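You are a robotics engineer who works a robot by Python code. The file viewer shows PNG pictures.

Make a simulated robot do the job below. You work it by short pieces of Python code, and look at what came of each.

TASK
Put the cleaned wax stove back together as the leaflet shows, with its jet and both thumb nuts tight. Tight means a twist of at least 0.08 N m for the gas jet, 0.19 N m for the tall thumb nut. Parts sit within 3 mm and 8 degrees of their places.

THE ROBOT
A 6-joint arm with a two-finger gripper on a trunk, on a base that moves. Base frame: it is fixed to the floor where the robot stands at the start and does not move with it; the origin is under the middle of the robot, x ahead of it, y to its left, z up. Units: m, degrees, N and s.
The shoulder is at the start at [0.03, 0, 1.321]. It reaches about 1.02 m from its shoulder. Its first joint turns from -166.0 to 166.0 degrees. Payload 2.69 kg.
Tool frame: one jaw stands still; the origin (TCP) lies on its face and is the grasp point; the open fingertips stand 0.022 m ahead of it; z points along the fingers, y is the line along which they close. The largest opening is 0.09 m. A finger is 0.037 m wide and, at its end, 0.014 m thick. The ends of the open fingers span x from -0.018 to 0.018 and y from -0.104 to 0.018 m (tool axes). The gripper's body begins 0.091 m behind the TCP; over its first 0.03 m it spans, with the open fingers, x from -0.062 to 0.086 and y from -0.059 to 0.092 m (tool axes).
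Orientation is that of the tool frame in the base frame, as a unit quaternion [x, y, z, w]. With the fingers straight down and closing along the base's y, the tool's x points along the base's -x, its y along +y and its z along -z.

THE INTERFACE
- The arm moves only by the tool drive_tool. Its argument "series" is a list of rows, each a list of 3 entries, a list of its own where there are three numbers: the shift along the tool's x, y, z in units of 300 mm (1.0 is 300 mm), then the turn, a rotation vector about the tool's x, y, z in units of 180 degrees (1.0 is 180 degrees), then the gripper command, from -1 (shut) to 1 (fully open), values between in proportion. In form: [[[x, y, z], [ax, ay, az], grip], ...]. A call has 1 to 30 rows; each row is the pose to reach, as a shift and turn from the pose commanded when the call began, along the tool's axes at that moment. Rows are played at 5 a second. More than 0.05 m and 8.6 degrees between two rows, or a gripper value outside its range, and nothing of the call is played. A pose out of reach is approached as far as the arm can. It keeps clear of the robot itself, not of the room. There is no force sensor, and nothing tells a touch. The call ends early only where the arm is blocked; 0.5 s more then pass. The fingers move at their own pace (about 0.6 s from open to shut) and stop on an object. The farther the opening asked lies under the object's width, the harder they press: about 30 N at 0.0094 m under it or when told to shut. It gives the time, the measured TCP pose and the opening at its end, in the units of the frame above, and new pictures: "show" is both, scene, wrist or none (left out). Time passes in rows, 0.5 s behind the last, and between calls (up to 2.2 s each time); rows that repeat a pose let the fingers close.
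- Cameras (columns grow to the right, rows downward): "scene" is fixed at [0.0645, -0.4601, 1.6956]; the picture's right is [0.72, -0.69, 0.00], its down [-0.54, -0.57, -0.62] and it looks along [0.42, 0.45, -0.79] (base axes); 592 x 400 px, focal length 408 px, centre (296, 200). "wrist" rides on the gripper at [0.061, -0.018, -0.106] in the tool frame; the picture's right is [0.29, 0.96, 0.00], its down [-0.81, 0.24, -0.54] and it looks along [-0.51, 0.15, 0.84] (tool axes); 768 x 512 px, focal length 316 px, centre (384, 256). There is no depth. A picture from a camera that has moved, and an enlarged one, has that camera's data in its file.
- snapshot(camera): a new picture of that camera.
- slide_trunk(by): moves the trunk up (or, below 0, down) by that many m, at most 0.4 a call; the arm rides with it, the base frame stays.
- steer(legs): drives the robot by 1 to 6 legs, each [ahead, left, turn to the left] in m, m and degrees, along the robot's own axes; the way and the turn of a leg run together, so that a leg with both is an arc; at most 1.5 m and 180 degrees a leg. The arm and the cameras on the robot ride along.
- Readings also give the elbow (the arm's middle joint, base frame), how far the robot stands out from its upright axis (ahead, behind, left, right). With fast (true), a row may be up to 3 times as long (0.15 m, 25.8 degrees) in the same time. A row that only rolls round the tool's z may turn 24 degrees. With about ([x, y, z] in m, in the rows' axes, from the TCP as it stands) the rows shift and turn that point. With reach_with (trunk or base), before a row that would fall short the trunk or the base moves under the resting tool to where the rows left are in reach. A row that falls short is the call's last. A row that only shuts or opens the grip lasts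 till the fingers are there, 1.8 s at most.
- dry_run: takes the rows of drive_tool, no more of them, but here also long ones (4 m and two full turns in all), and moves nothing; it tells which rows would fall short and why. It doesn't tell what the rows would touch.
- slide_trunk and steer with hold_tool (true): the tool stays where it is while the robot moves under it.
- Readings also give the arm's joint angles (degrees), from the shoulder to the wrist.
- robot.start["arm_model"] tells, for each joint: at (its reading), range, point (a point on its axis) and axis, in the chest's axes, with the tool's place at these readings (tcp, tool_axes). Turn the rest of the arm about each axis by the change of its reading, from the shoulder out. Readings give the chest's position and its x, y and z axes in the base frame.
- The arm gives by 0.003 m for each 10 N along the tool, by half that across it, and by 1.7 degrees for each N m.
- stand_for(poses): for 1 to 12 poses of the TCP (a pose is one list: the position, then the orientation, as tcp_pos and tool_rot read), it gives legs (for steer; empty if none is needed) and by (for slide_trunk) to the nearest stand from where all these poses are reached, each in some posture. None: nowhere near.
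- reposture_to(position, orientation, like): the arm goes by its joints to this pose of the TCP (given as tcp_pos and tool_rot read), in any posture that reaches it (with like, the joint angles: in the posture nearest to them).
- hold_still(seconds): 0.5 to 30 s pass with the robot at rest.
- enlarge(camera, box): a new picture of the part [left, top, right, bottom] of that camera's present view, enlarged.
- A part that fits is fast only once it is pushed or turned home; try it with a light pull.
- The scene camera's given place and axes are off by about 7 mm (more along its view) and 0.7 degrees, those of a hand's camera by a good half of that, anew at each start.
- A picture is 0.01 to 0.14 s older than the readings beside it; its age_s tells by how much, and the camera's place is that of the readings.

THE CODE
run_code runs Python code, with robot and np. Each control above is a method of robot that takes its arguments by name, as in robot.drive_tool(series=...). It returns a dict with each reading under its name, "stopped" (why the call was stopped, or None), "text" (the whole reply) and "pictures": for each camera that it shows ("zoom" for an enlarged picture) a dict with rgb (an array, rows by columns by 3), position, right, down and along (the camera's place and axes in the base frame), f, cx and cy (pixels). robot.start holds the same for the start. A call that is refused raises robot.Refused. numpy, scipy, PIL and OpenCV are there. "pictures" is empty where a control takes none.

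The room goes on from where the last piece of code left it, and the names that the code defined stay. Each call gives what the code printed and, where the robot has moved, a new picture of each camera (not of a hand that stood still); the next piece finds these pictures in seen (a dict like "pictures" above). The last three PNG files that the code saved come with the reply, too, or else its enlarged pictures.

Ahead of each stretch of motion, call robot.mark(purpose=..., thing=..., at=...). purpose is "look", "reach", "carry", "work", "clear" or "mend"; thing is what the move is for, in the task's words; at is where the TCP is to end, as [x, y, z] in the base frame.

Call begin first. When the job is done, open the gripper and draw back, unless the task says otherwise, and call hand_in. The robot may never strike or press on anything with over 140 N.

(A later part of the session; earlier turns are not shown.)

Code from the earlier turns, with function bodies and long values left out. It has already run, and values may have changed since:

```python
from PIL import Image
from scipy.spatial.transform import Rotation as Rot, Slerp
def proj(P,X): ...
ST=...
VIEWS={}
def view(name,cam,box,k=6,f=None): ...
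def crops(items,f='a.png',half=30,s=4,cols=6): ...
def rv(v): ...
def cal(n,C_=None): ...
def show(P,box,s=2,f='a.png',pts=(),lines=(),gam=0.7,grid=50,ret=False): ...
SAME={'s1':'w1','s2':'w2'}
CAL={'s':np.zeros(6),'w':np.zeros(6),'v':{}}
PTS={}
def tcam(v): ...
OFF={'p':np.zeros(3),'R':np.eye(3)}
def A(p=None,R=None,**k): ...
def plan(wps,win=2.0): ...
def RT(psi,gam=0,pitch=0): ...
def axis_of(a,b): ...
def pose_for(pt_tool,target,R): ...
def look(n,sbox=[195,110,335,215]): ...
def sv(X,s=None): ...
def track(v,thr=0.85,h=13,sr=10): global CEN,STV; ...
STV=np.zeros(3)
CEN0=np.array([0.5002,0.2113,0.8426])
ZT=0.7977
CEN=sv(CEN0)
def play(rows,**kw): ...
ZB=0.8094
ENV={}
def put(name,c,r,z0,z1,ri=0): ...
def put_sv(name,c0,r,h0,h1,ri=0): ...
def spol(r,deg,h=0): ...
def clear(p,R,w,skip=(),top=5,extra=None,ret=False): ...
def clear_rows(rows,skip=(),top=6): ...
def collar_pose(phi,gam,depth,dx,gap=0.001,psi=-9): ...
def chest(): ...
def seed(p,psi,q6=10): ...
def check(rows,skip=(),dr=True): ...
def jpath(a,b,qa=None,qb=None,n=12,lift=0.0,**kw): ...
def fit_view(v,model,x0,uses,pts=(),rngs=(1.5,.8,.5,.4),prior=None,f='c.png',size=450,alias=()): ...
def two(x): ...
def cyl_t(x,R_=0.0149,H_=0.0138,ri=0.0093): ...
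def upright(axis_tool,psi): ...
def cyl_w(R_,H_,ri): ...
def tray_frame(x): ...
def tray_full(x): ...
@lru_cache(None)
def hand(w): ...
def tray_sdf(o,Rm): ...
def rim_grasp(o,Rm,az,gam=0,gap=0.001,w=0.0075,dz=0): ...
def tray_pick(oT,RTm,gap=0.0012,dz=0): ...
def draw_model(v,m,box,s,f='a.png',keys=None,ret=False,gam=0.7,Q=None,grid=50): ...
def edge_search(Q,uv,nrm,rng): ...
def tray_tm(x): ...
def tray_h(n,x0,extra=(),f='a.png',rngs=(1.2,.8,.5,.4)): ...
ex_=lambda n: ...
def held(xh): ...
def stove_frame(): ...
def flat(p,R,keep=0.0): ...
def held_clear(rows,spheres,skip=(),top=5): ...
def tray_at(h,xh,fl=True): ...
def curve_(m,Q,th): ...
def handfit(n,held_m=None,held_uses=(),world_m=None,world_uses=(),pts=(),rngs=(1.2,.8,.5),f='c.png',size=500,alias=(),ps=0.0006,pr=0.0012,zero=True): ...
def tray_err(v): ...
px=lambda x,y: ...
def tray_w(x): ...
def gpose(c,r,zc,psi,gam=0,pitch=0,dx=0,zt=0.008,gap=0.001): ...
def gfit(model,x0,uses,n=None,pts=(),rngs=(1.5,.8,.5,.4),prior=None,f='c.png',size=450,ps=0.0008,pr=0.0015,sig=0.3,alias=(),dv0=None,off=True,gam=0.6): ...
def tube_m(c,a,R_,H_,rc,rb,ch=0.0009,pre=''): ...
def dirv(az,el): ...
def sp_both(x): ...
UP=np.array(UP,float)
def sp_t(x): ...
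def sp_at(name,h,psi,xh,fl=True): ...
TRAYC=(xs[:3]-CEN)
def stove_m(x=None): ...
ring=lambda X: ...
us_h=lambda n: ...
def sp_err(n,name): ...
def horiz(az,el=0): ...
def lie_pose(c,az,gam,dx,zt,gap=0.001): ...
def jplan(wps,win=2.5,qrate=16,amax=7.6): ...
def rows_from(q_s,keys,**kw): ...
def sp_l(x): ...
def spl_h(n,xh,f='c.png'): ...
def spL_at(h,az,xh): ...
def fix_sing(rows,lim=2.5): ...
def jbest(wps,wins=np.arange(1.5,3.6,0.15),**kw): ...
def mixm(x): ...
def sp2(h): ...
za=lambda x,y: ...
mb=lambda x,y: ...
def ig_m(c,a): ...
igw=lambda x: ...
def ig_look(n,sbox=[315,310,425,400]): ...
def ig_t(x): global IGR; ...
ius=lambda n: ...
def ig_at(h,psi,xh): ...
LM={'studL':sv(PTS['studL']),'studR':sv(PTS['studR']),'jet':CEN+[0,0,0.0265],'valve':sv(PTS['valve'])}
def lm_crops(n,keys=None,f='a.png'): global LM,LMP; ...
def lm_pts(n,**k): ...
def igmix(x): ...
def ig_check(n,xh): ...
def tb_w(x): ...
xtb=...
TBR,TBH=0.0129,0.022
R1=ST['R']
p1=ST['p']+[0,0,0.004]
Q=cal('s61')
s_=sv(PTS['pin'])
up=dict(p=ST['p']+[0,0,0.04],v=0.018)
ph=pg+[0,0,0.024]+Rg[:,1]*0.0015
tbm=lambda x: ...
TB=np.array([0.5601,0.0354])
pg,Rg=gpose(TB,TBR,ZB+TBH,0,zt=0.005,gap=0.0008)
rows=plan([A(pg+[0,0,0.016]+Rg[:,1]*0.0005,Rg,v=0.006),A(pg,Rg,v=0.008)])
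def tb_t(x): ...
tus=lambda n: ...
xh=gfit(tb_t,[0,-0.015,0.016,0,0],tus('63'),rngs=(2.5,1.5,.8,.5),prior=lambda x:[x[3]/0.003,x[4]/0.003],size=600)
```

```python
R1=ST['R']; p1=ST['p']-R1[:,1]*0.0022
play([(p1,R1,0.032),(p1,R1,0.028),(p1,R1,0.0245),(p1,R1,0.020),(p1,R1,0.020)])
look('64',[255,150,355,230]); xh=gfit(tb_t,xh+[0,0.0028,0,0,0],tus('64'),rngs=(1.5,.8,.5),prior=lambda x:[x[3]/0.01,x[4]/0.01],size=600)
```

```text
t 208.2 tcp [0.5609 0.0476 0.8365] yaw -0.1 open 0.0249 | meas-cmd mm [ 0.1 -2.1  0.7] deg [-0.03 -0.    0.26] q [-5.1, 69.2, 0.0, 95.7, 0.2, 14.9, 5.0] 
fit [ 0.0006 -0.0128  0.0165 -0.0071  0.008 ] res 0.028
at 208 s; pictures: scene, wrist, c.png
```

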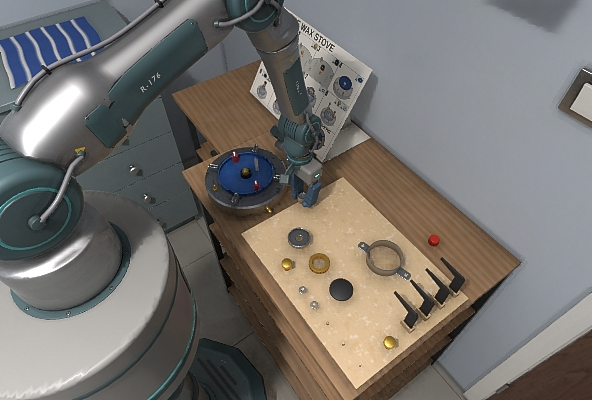

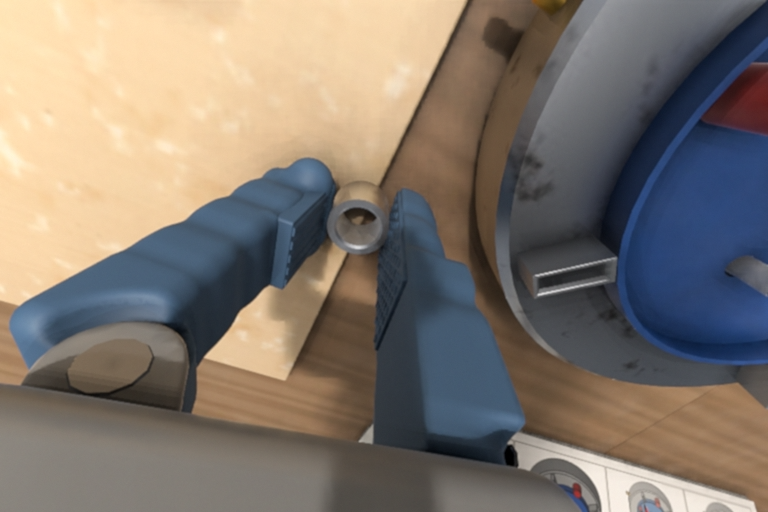

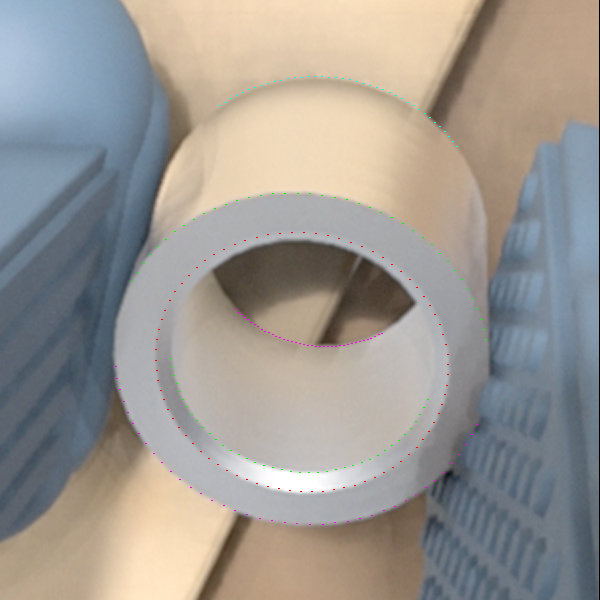

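```python
ENV.pop('tube',None)
def tb_at(h,psi,xh):
    R=upright(axis_of(xh[3],xh[4]),psi); return pose_for(xh[:3],[CEN[0],CEN[1],CEN[2]+0.014+h+TBH/2],R),R
OFF['p']=np.array([0.0,-0.0015,0.001]); OFF['R']=rv([0,0,0.003])
ph,Rh=tb_at(0.0125+0.006,0,xh)
rows=jplan([dict(p=ST['p']+[0,0,0.02],v=0.012),A([0.545,0.09,0.925],Rh,v=0.035),A(ph+[0.004,-0.01,0.024],Rh),A(ph,Rh,v=0.013)],win=2.2); check(rows)
HS=np.array([[*(xh[:3]+[0.009*np.cos(a),0.009*np.sin(a),0.007]),0.004] for a in np.linspace(0,6.28,12)]); held_clear(rows,HS)
robot.mark(purpose='carry',thing='tube',at=[float(v) for v in tb_at(0,0,xh)[0]])
play(rows); look('65'); track('s65'); CAL['v']['w65']=np.zeros(6); lm_crops('65',['studL','studR','valve']); show('w65',[700,300,1700,1000],1.3,'b.png',grid=100)
```

```text
11 rows, max turn 0.2 q min [-24.  56.   0.  96.   0.  14.   6.] max [ -5.  69.   0. 108.   1.  17.  24.] end [-24.  59.   0. 107.   1.  14.  24.]
11 rows; q min [-24.  56.   0.  96.   0.  14.   6.] max [ -5.  69.   0. 108.   1.  17.  24.] end [-24.  59.   0. 107.   1.  14.  24.] max step [5. 4. 0. 3. 0. 1. 5.] err 0.0
path: ignel/fixed 10.5 @7  board/edge 11.5 @0  ign/tip 12.0 @10  jet/fixed 12.5 @10  table/fixed 19.4 @0  stove/fixed 22.4 @2
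every row is in reach
held: board 2.6 @0  jet 6.2 @10  table 14.3 @0  ign 14.6 @7  ignel 15.5 @7
t 211.3 tcp [0.4892 0.205  0.9021] yaw -0.2 open 0.0249 | meas-cmd mm [-0.5 -2.4  0.4] deg [-0.    0.18 -0.06] q [-24.0, 59.0, 0.0, 107.0, 1.6, 13.4, 22.6] 
stove shift mm [ -8.71 -21.24] turn deg -3.22 27 feat, res 0.33
at 211 s; pictures: scene, wrist, a.png, b.png
```

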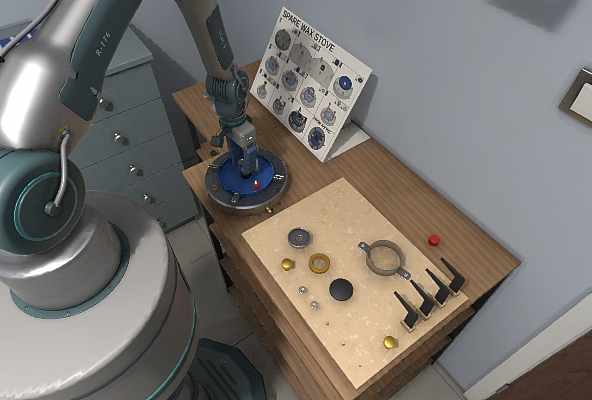

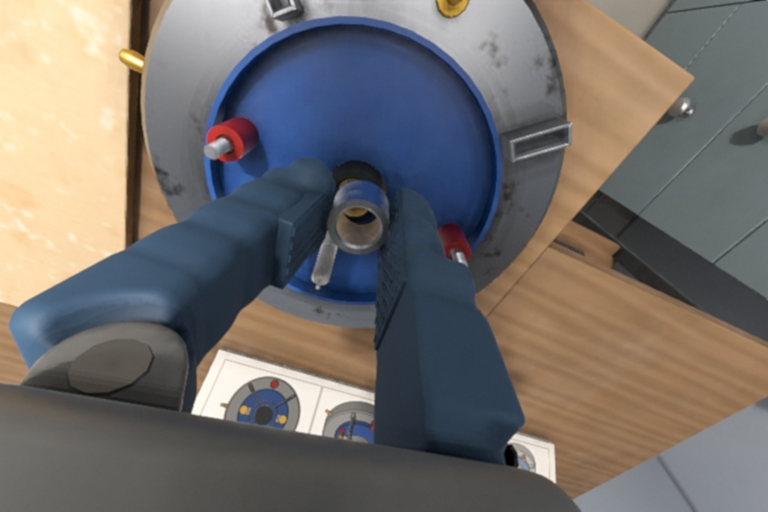

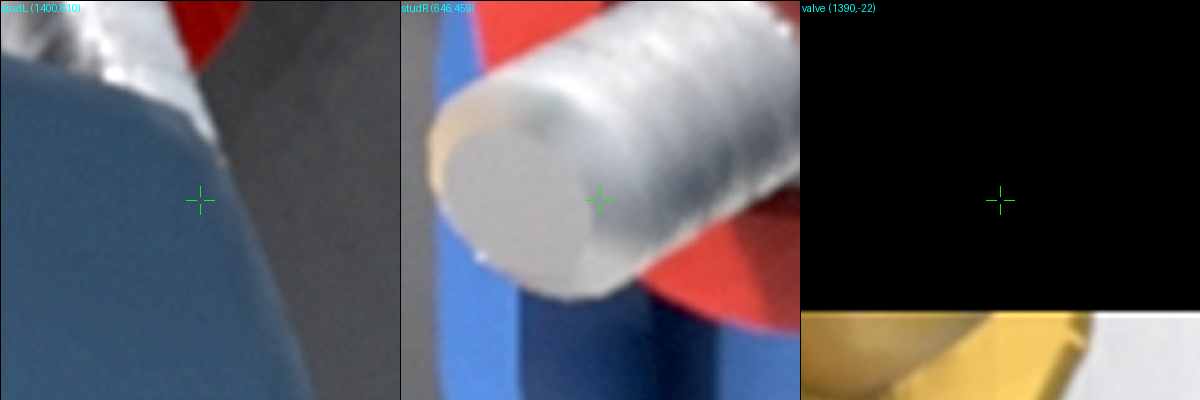

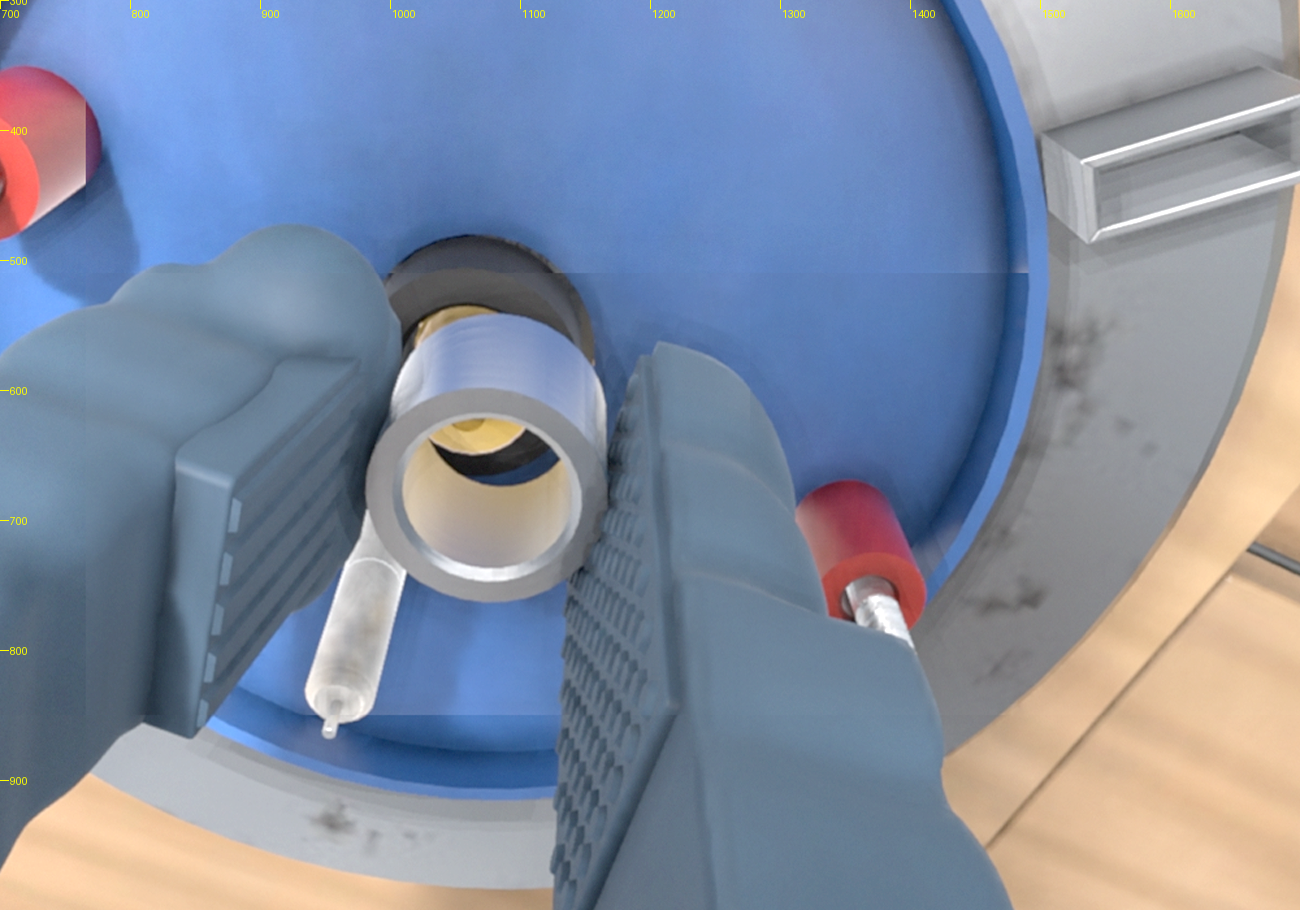

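```python
keep=STV.copy()
a=show('s61',[330,240,560,480],3,ret=True,grid=0); 
b=show('s62',[330-360,240-240,560-360,480-240],3,ret=True,grid=0); c=show('s65',[330,240,560,480],3,ret=True,grid=0)
out=Image.new('RGB',(2070,720)); [out.paste(im,(i*690,0)) for i,im in enumerate([a,b,c])]; out.save('a.png')
for i in range(2): track('s65')
print(STV)
show('s65',[60,180,560,640],2.4,'b.png',grid=50,pts=[proj(cal('s65'),sv(PTS[k])) for k in ('studR','studL','valve')]+[proj(cal('s65'),sv(PTS['pin'])+[0,0,0.0517-0.0148])])
```

```text
stove shift mm [ -8.68 -21.2 ] turn deg -3.21 28 feat, res 0.28
stove shift mm [ -8.68 -21.2 ] turn deg -3.21 28 feat, res 0.28
[-0.0087 -0.0212 -0.056 ]
at 211 s; pictures: b.png
```

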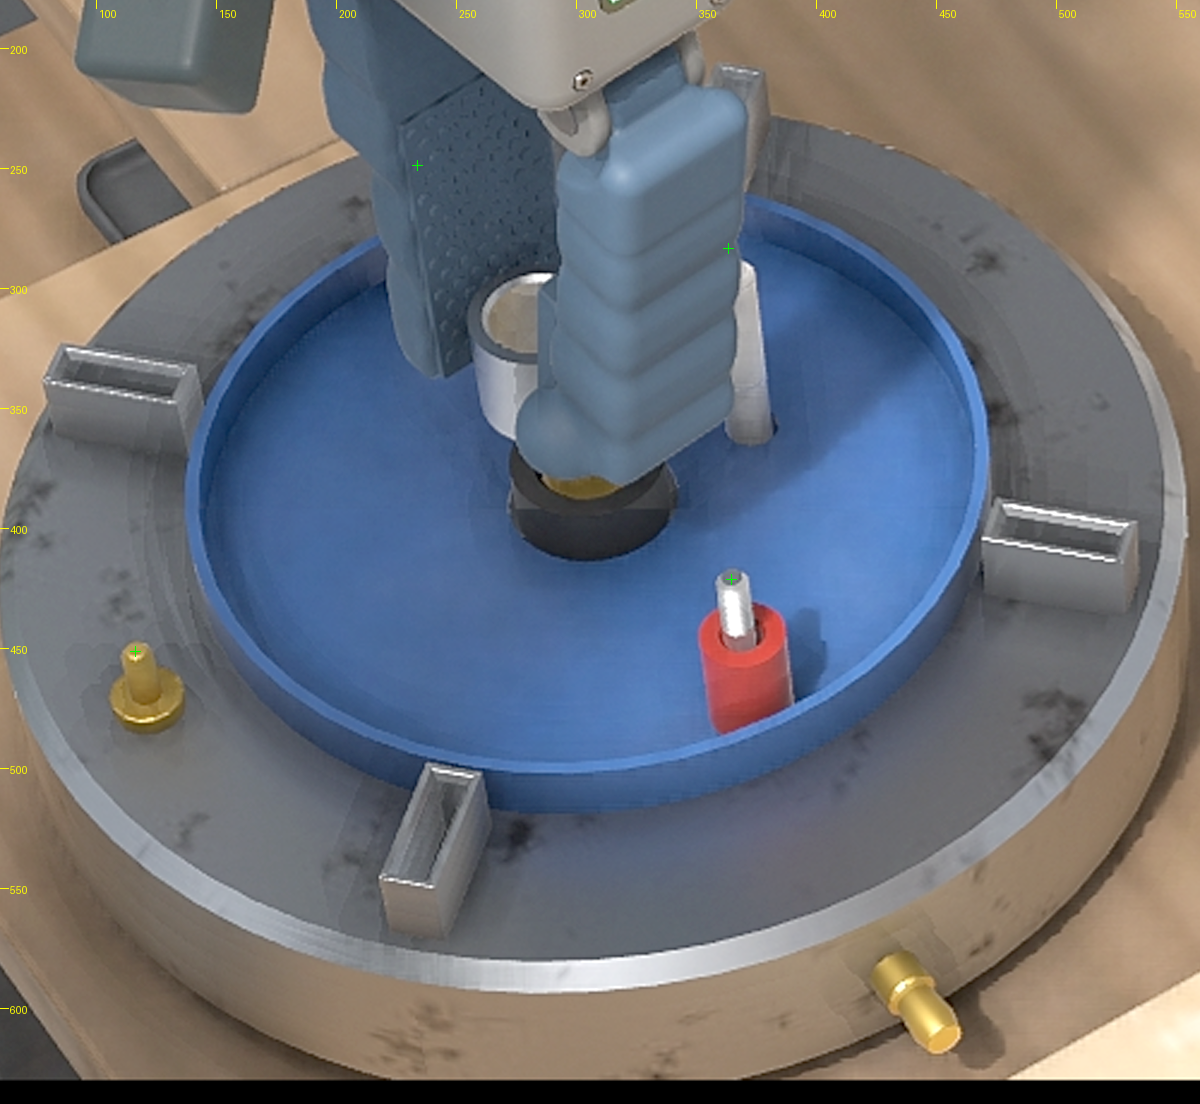

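View /tmp/a.png

```text
The path /tmp/a.png does not exist. Please provide a valid path.
```

```python
import os; print(os.getcwd())
def sock_pts(s): return [sv(spol(0.1075,a,0.0158),s) for a in (-45,)]+[sv(PTS['studR'],s),sv(PTS['pin'],s)+[0,0,0.0369]]
old=VIEWS['s61']['stv']; ims=[]
for v in ('s61','s62','s64','s65'):
    Q=cal(v); c=proj(Q,sv(spol(0.094,-45,0.0158),old)); ims.append(show(v,[c[0]-50,c[1]-50,c[0]+50,c[1]+50],4.5,pts=[c],ret=True,grid=0))
out=Image.new('RGB',(1800,450)); [out.paste(im,(i*450,0)) for i,im in enumerate(ims)]; out.save('d.png')
```

```text
/workdir/runs/start0
at 211 s; pictures: d.png
```

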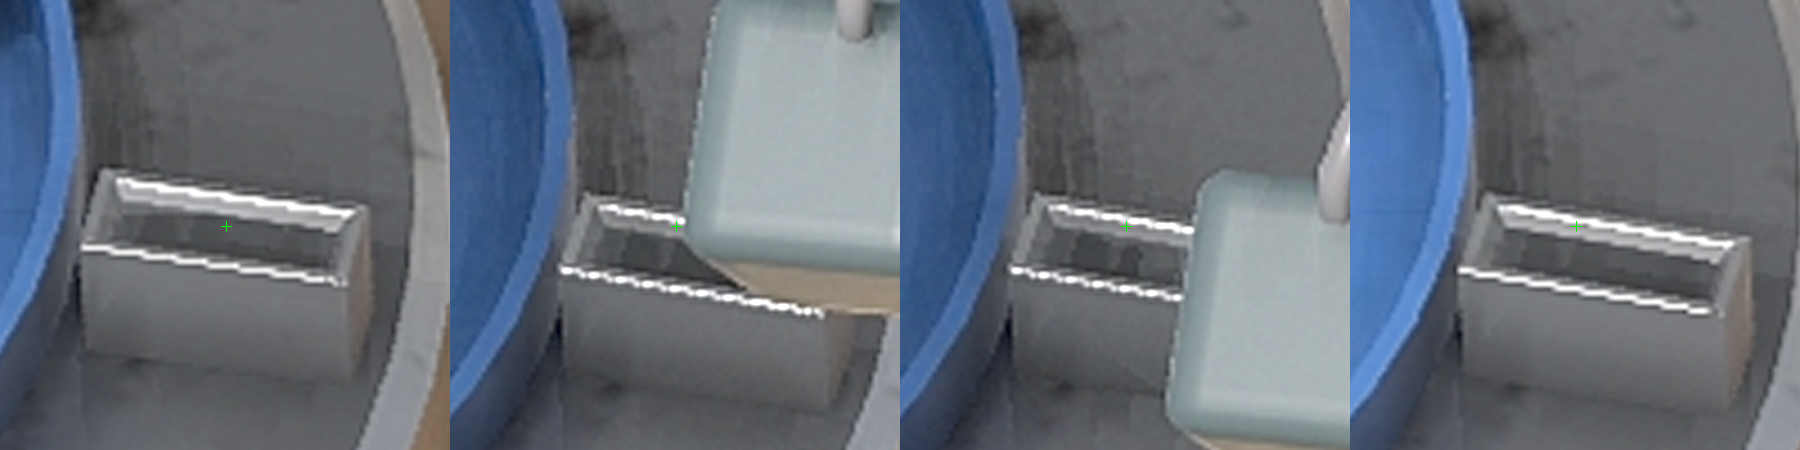

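```python
def dense(rows,k=5):
    P=[(ST['p'],ST['R'],ST['w'])]+list(rows); out=[]
    for i in range(len(P)-1):
        d=Rot.from_matrix(P[i][1].T@P[i+1][1]).as_rotvec()
        for s in np.arange(1,k+1)/k: out.append((P[i][0]+(P[i+1][0]-P[i][0])*s,P[i][1]@rv(d*s),P[i+1][2] if s>0.5 else P[i][2],i+s))
    # the same, lagging (cuts corners)
    lag=[];p=ST['p'].copy()
    for q,R,w,t in out: p=p+(q-p)*0.25; lag.append((p,R,w,t))
    return out+lag[::2]
def clear_rows(rows,skip=(),top=7):
    best={}
    for p,R,w,t in dense(rows):
        for d,n,l in clear(p+OFF['p'],OFF['R']@R,w,skip,ret=True):
            if n not in best or d<best[n][0]: best[n]=(d,n,l,t)
    print('path:','  '.join('%s/%s %.1f @%.1f'%(n,l,d,k) for d,n,l,k in sorted(best.values())[:top]))
def held_clear(rows,spheres,skip=(),top=5):
    best={}
    for p,R,w,t in dense(rows):
        X=p+OFF['p']+spheres[:,:3]@(OFF['R']@R).T
        for n,f in ENV.items():
            if n in skip: continue
            d=(f(X)-spheres[:,3]).min()
            if n not in best or d<best[n][0]: best[n]=(d,n,t)
    print('held:','  '.join('%s %.1f @%.1f'%(n,d*1000,k) for d,n,k in sorted(best.values())[:top]))
TRAYC=rv([0,0,-0.035])@TRAYC
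def tbmix(x): return {**stove_m(),**{'h'+k:v for k,v in tb_t(x).items()}}
CAL['v']['w65']=np.zeros(6); lm_crops('65',['studR'],f='x.png')
us=[(a,'h'+b,c) for a,b,c in tus('65')]+[('w65','collar',(-60,60)),('w65','ttop',(-110,110)),('w65','ttopi',(-110,110))]
xh=gfit(tbmix,xh,us,'65',pts=[('w65',LM['studR'],(629.5,459))],rngs=(2.5,1.5,.8,.5),prior=lambda x:[x[3]/0.01,x[4]/0.01],size=700)
p,R=cal('w65')['tool']; print('tube foot - collar top',((p+R@tb_t(xh)['bot'][0]-CEN-[0,0,0.014])*1000).round(2))
s_=sv(PTS['pin']); print('igniter tip',proj(cal('w65'),[s_[0],s_[1],CEN[2]+0.0517]),'seen (953,865)')
```

```text
fit [ 0.0008 -0.0127  0.0163 -0.0096  0.007 ] res 0.045 dv [-0.57  2.37 -0.  ] [0.06 0.   0.01]
  pts [[-0.3, -0.0]]
OFF [-1.25 -0.32  0.42] [ 0.09  0.22 -0.02]
tube foot - collar top [-3.95  4.4  18.17]
igniter tip [950.3585 860.4986] seen (953,865)
at 211 s; pictures: x.png, c.png
```

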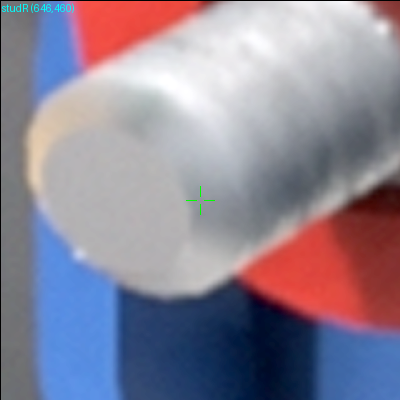

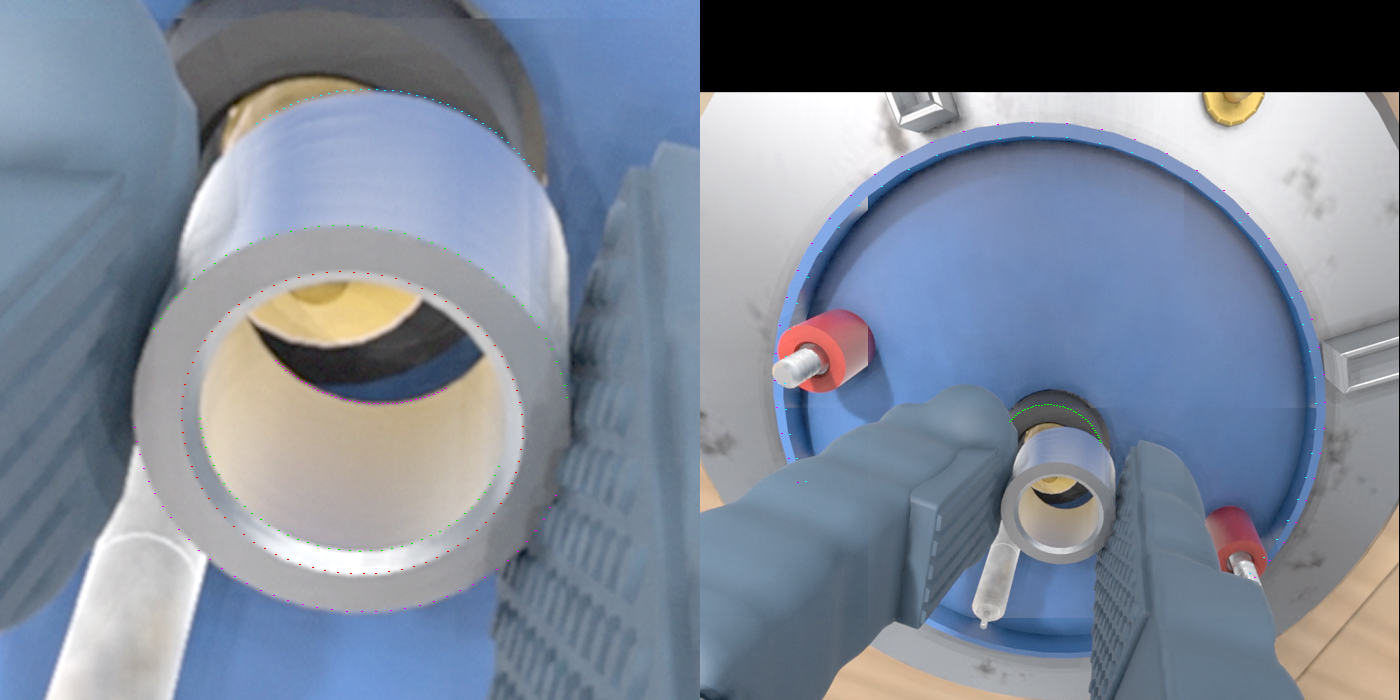

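```python
rows=plan([A(*tb_at(0.015,0,xh),n=1.5),A(*tb_at(0.006,0,xh),v=0.005),A(*tb_at(0.0,0,xh),v=0.004)]); check(rows,dr=False); play(rows)
look('66'); track('s66'); CAL['v']['w66']=CAL['v']['w65'].copy()
def tbmix(x): return {**stove_m(),**{'h'+k:v for k,v in tb_t(x).items()}}
us=[(a,'h'+b,c) for a,b,c in tus('66')[:5]]+[('w66','ttop',(-110,110)),('w66','ttopi',(-110,110)),('w66','studRt','all')]
xh2=gfit(tbmix,xh,us,'66',dv0=CAL['v']['w65'],rngs=(2,1.5,.8,.5),prior=lambda x:[x[3]/0.01,x[4]/0.01],size=700)
p,R=cal('w66')['tool']; print('tube foot - collar top',((p+R@tb_t(xh2)['bot'][0]-CEN-[0,0,0.014])*1000).round(2))
```

```text
7 rows; q min [-24.  59.   0. 106.  -1.  12.  24.] max [-24.  61.   0. 107.   0.  14.  24.] end [-24.  61.   0. 106.  -1.  12.  24.] max step [0. 1. 0. 0. 0. 0. 0.] err 0.0
path: jet/edge 0.2 @7.0  collar/fixed 4.9 @7.0  ign/tip 10.4 @4.0  ignel/tip 13.8 @4.0  trayf/fixed 16.7 @7.0  stove/fixed 18.7 @7.0  pin/tip 19.0 @7.0
t 213.0 tcp [0.494  0.2012 0.8877] yaw 0.3 open 0.0249 | meas-cmd mm [ 0.6 -1.9  4.1] deg [ 0.26 -0.14  0.32] q [-23.3, 61.0, 0.0, 105.8, 0.6, 12.1, 22.4] 
stove shift mm [ -8.65 -21.19] turn deg -3.20 29 feat, res 0.27
fit [ 0.0033 -0.0131  0.01    0.0027 -0.0079] res 0.057 dv [-0.59  0.82  0.1 ] [0.02 0.02 0.03]
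OFF [ 0.12 -0.87  4.01] [ 0.24 -0.09  0.34]
tube foot - collar top [-0.9  -0.71  9.76]
at 213 s; pictures: scene, wrist, c.png
```

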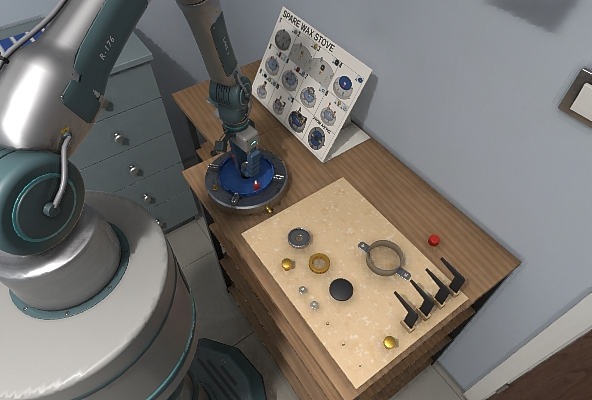

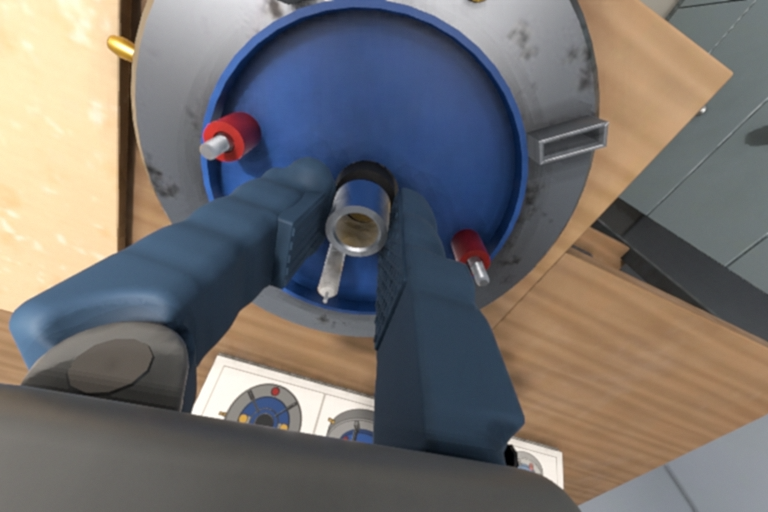

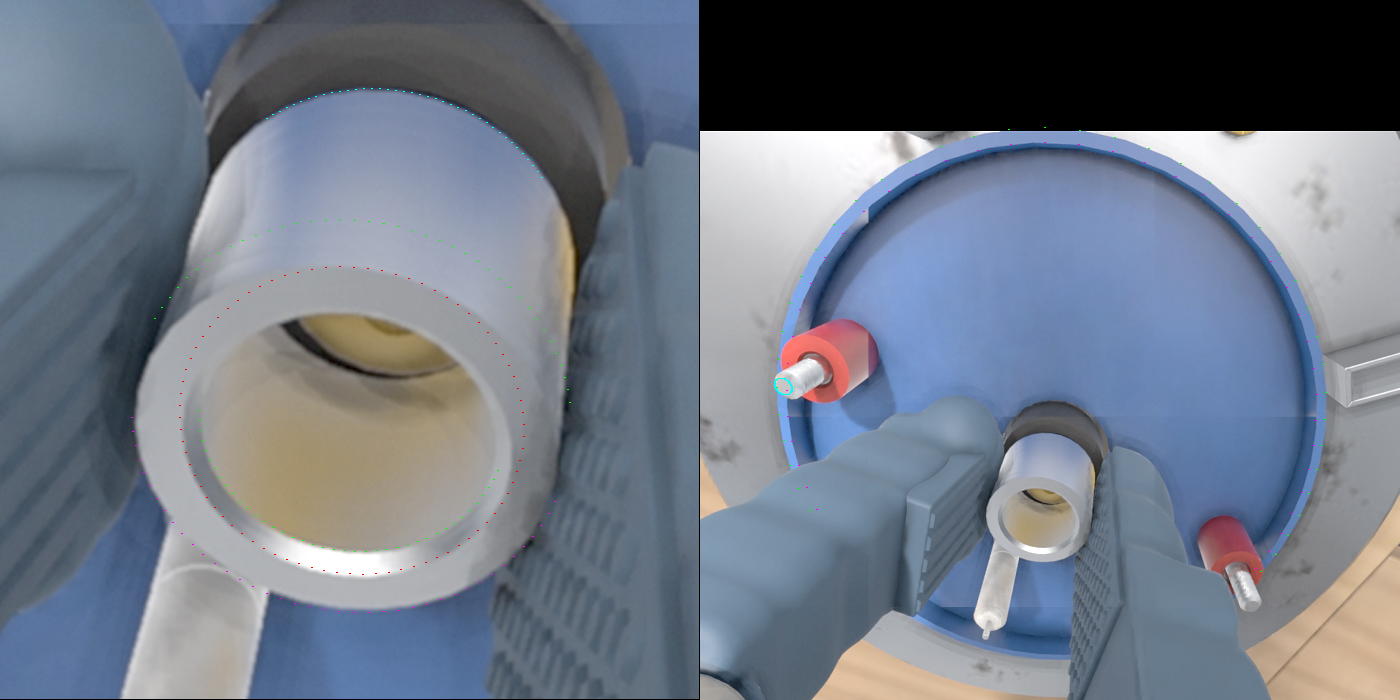

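```python
view('z66','wrist',[315,150,405,270],6); SAME['z66']='w66'; CAL['v']['z66']=CAL['v']['w66'].copy()
for a0 in (-0.2,):
    xh2=gfit(tb_t,[-0.0005,-0.0128,0.0145,a0,0],[('t:z66','top',(-70,70)),('t:z66','top','far'),('t:z66','bot',(-60,60)),('t:z66','ch','all'),('t:z66','in','far'),('t:z66','side','all')],rngs=(2.5,1.5,.8,.5),size=800)
p,R=cal('w66')['tool']; m_=tb_t(xh2); print('foot',((p+R@m_['bot'][0]-CEN-[0,0,0.014])*1000).round(2),'top',((p+R@m_['top'][0]-CEN-[0,0,0.014])*1000).round(2),'axis',R@axis_of(xh2[3],xh2[4]))
draw_model('s66',m_,[230,280,380,430],6,'a.png',Q=tcam('s66'),keys=('top','bot'))
```

```text
fit [-0.0003 -0.0126  0.0167 -0.303  -0.0024] res 0.080
foot [-0.44 -0.26  3.61] top [ 5.62 -0.48 24.75] axis [ 0.2756 -0.0098  0.9612]
at 213 s; pictures: c.png, a.png
```

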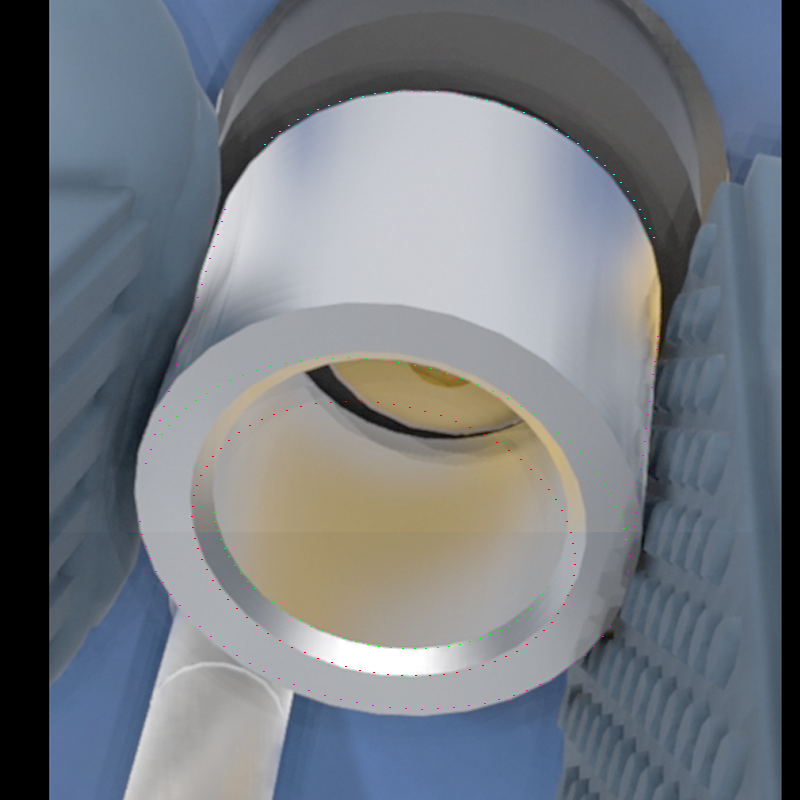

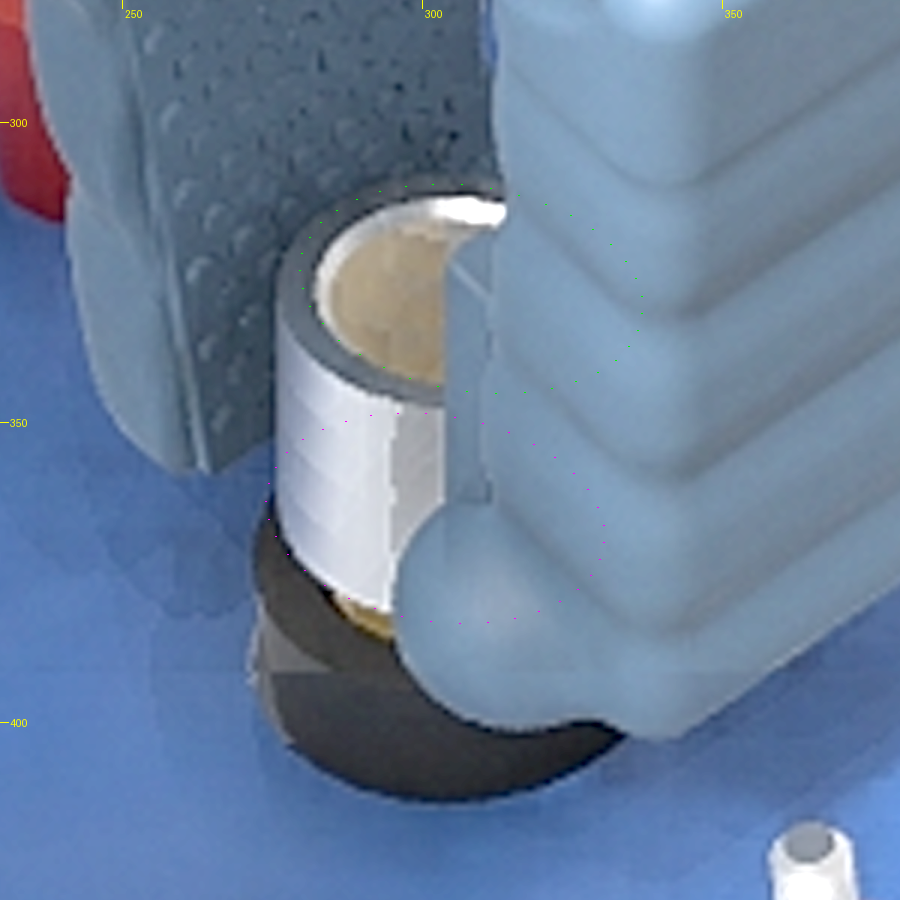

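```python
xh2=gfit(tb_t,[0.0000,-0.0128,0.015,-0.17,0],[('t:z66','top',(-70,70)),('t:z66','top','far'),('t:z66','bot',(-60,60)),('t:z66','ch','all'),('t:z66','in','far'),('t:z66','side','all')],rngs=(1.5,1,.6,.4),size=700)
p,R=cal('w66')['tool']; m_=tb_t(xh2); print('foot',((p+R@m_['bot'][0]-CEN-[0,0,0.014])*1000).round(2),'top',((p+R@m_['top'][0]-CEN-[0,0,0.014])*1000).round(2),'axis',R@axis_of(xh2[3],xh2[4]))
draw_model('s66',m_,[230,280,380,430],5,'a.png',Q=tcam('s66'),keys=('top','bot'))
```

```text
fit [ 0.001  -0.0128  0.0143 -0.1427 -0.0094] res 0.017
foot [-0.14 -0.38  5.59] top [ 2.64 -0.77 27.41] axis [ 0.1264 -0.018   0.9918]
at 213 s; pictures: c.png, a.png
```

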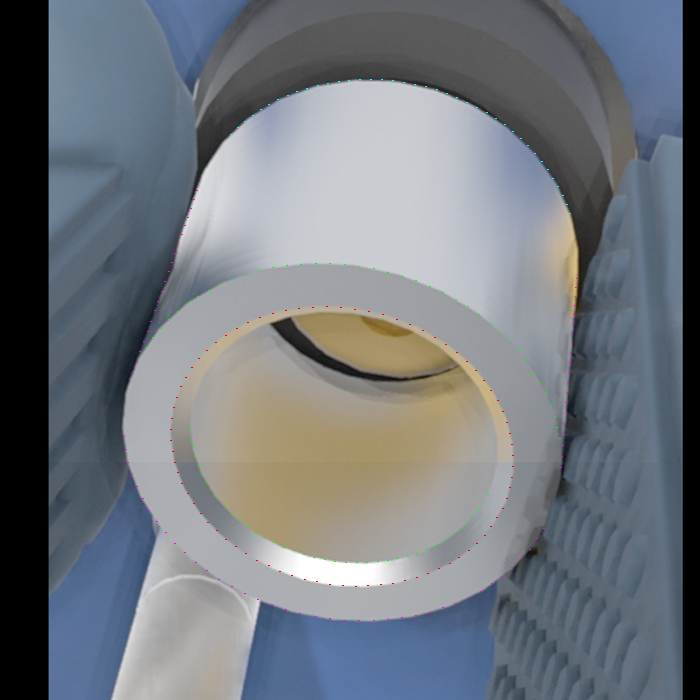

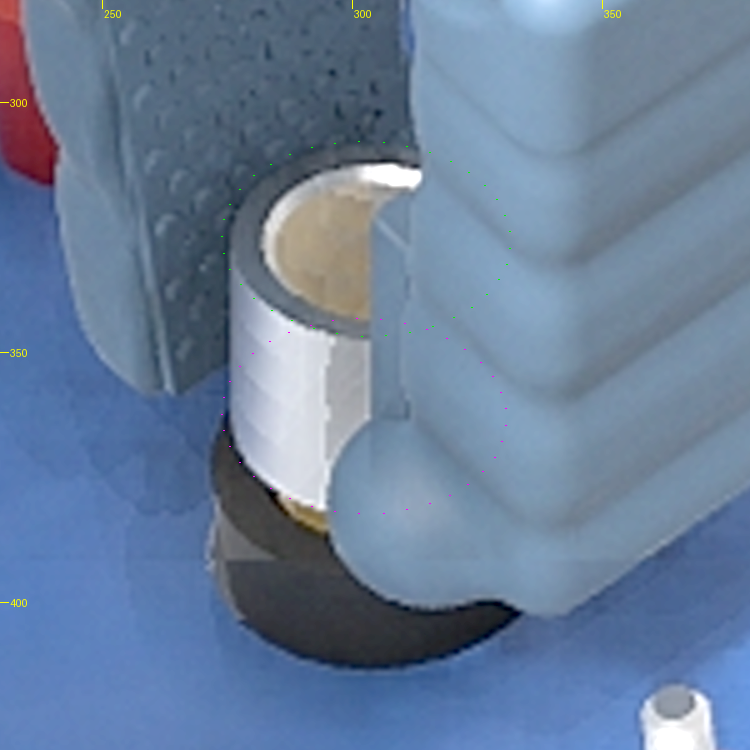

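```python
robot.mark(purpose='mend',thing='tube',at=[0.4915,0.2018,0.882])
R1=ST['R']; p0=ST['p'].copy(); s_=np.array([-0.0024,0.0005,0]); w=ST['w']
play([(p0+s_*0.6+[0,0,0.0015],R1,w),(p0+s_+[0,0,0.001],R1,w),(p0+s_+[0,0,-0.001],R1,w),(p0+s_+[0,0,-0.0028],R1,w)])
look('67'); track('s67'); view('z67','wrist',[315,150,405,270],6); SAME['z67']='w67'; CAL['v']['w67']=CAL['v']['w66'].copy(); CAL['v']['z67']=CAL['v']['w66'].copy()
tus2=lambda n:[('t:z'+n,'top',(-70,70)),('t:z'+n,'top','far'),('t:z'+n,'bot',(-60,60)),('t:z'+n,'ch','all'),('t:z'+n,'in','far'),('t:z'+n,'side','all')]
xh3=gfit(tb_t,[0.001,-0.0128,0.0143,-0.06,0],tus2('67'),rngs=(1.5,1,.6,.4),size=700)
p,R=cal('w67')['tool']; m_=tb_t(xh3); print('foot',((p+R@m_['bot'][0]-CEN-[0,0,0.014])*1000).round(2),'axis',R@axis_of(xh3[3],xh3[4]))
draw_model('s67',m_,[230,280,380,430],5,'a.png',Q=tcam('s67'),keys=('top','bot'))
```

```text
t 213.9 tcp [0.4926 0.2015 0.8838] yaw 0.3 open 0.0249 | meas-cmd mm [ 1.6 -2.1  3. ] deg [ 0.14 -0.37  0.32] q [-23.5, 61.3, 0.0, 106.1, 0.1, 11.2, 23.1] 
stove shift mm [ -8.66 -21.16] turn deg -3.20 28 feat, res 0.25
fit [ 0.001  -0.0127  0.0143 -0.1293 -0.0059] res 0.016
foot [-1.13 -0.49  1.88] axis [ 0.1089 -0.0134  0.994 ]
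at 214 s; pictures: scene, wrist, c.png, a.png
```

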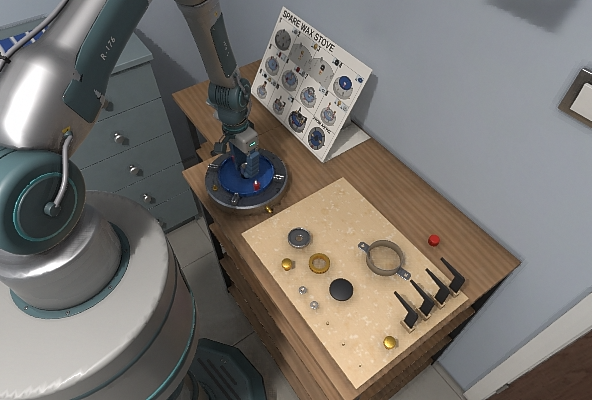

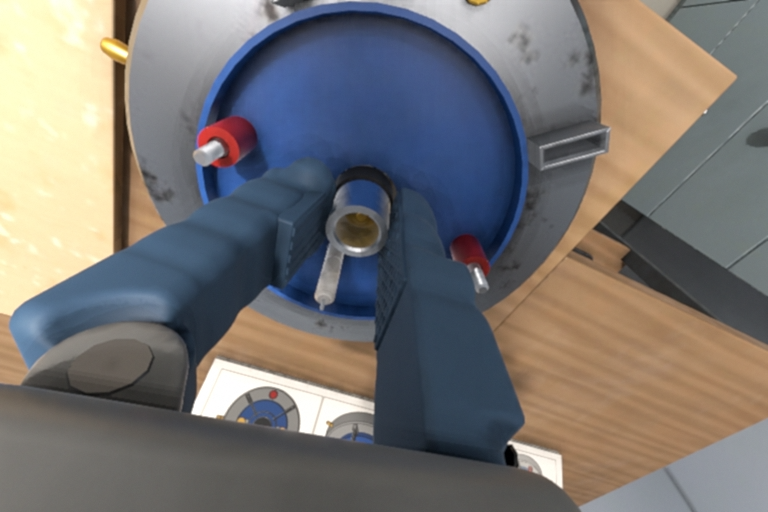

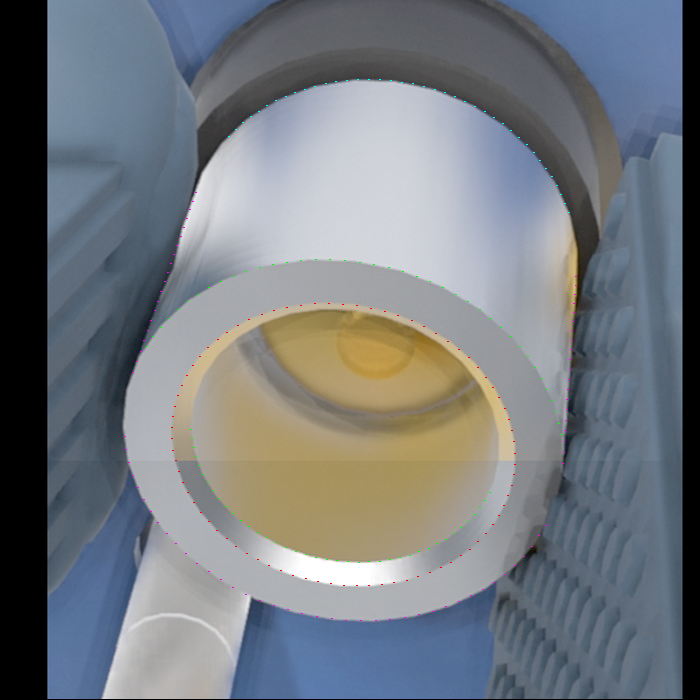

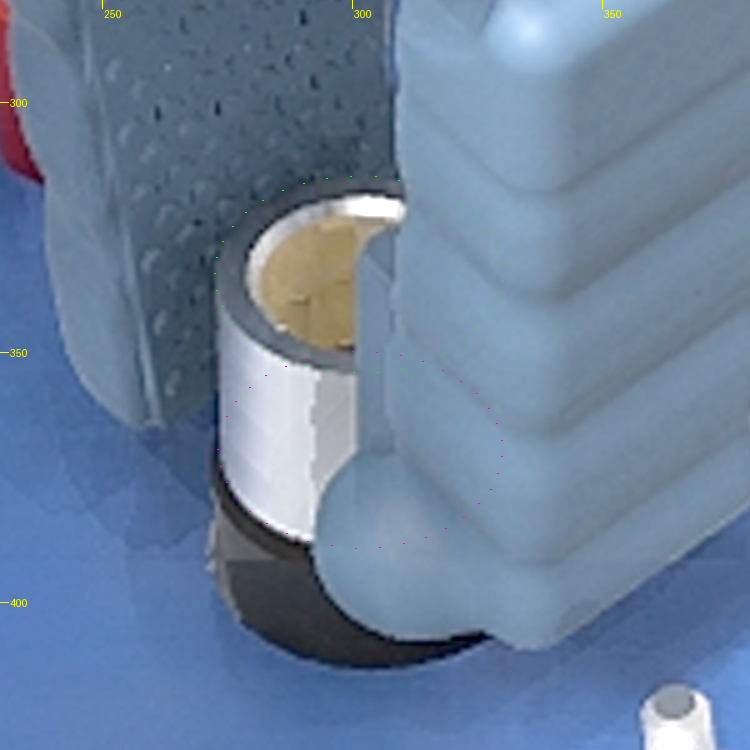

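```python
robot.mark(purpose='clear',thing='tube',at=[0.4925,0.203,0.885])
R1=ST['R']; p0=ST['p']+[0,0,0.002]
play([(p0,R1,0.032),(p0+R1[:,1]*0.0015,R1,0.032)])
look('68'); track('s68'); view('z68','wrist',[315,150,405,270],6); SAME['z68']='w68'; CAL['v']['w68']=CAL['v']['w66'].copy(); CAL['v']['z68']=CAL['v']['w66'].copy()
xh3=gfit(tb_t,[0.001,-0.0143,0.0155,0,0],tus2('68'),rngs=(2,1.5,1,.6,.4),size=700)
p,R=cal('w68')['tool']; m_=tb_t(xh3); print('foot',((p+R@m_['bot'][0]-CEN-[0,0,0.014])*1000).round(2),'axis',R@axis_of(xh3[3],xh3[4]))
draw_model('s68',m_,[230,280,380,430],5,'a.png',Q=tcam('s68'),keys=('top','bot'))
```

```text
t 214.8 tcp [0.4919 0.2014 0.8824] yaw 0.1 open 0.0318 | meas-cmd mm [ 0.9 -3.7 -0.4] deg [-0.09 -0.14  0.09] q [-23.8, 61.5, 0.0, 105.8, -1.0, 11.7, 24.6] 
stove shift mm [ -8.65 -21.18] turn deg -3.20 28 feat, res 0.25
fit [ 0.0007 -0.0138  0.0149 -0.0102  0.0047] res 0.019
foot [ 0.11 -1.    0.41] axis [-0.0047  0.0005  1.    ]
at 215 s; pictures: scene, wrist, c.png, a.png
```

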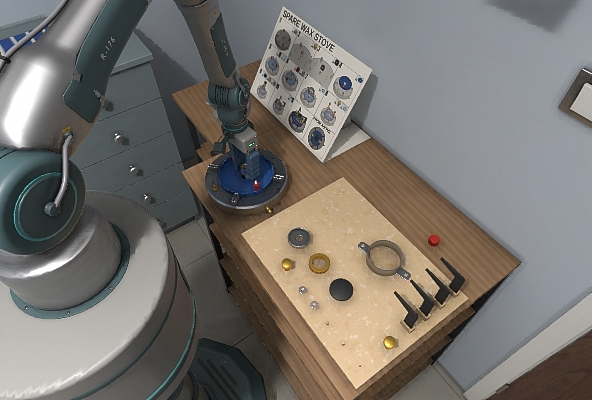

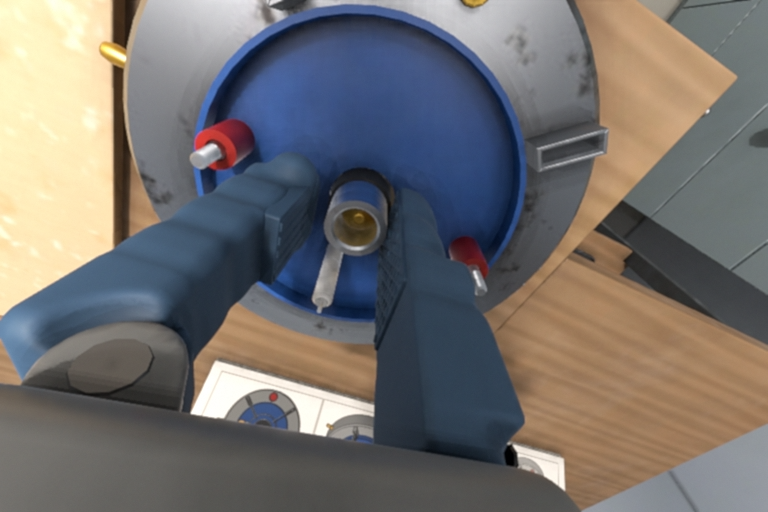

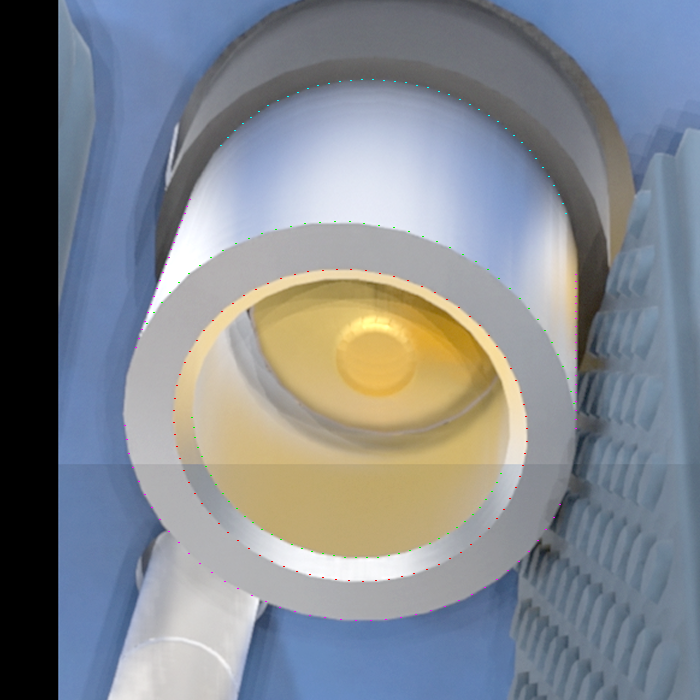

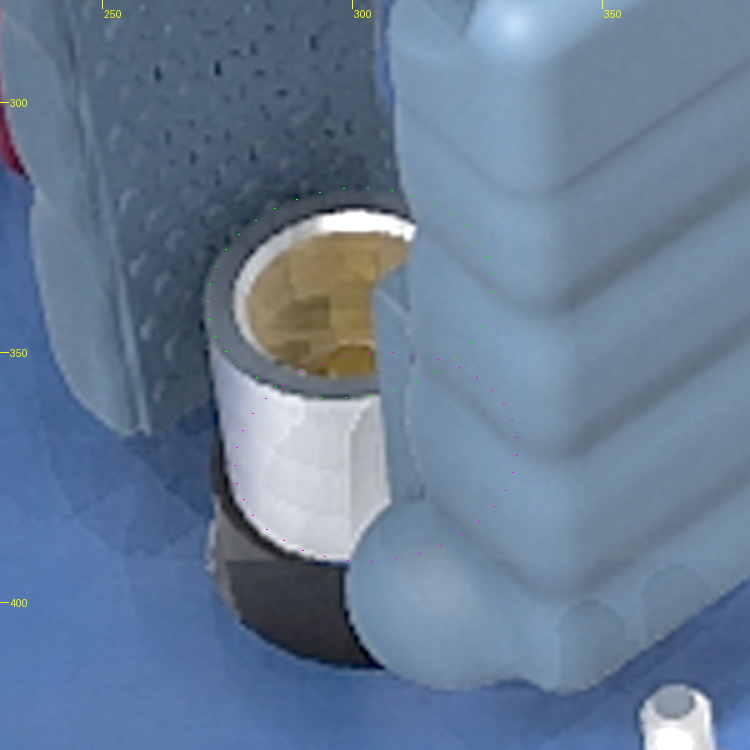

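```python
put_sv('tube',CEN0,0.0129,0.014,0.036)
Q=cal('w33'); K0=np.array([0.7105,-0.2885,ZT+0.01]); ims=[]
for v,h in [('w33',170),('m2',60),('w51',40),('w36',170)]:
    c=proj(cal(v),K0); ims.append(show(v,[c[0]-h,c[1]-h,c[0]+h,c[1]+h],240/h,ret=True,grid=50 if h>100 else 20))
for v,h in [('w51',70),('w44',70),('s51',35),('w46',80)]:
    c=proj(cal(v),sv(PTS['valve'],VIEWS[v].get('stv',VIEWS['s51']['stv']))-[0,0,0.008]); ims.append(show(v,[c[0]-h,c[1]-h,c[0]+h,c[1]+h],240/h,ret=True,grid=20))
out=Image.new('RGB',(1920,960)); [out.paste(im,(i%4*480,i//4*480)) for i,im in enumerate(ims)]; out.save('a.png')
```

```text
at 215 s; pictures: a.png
```

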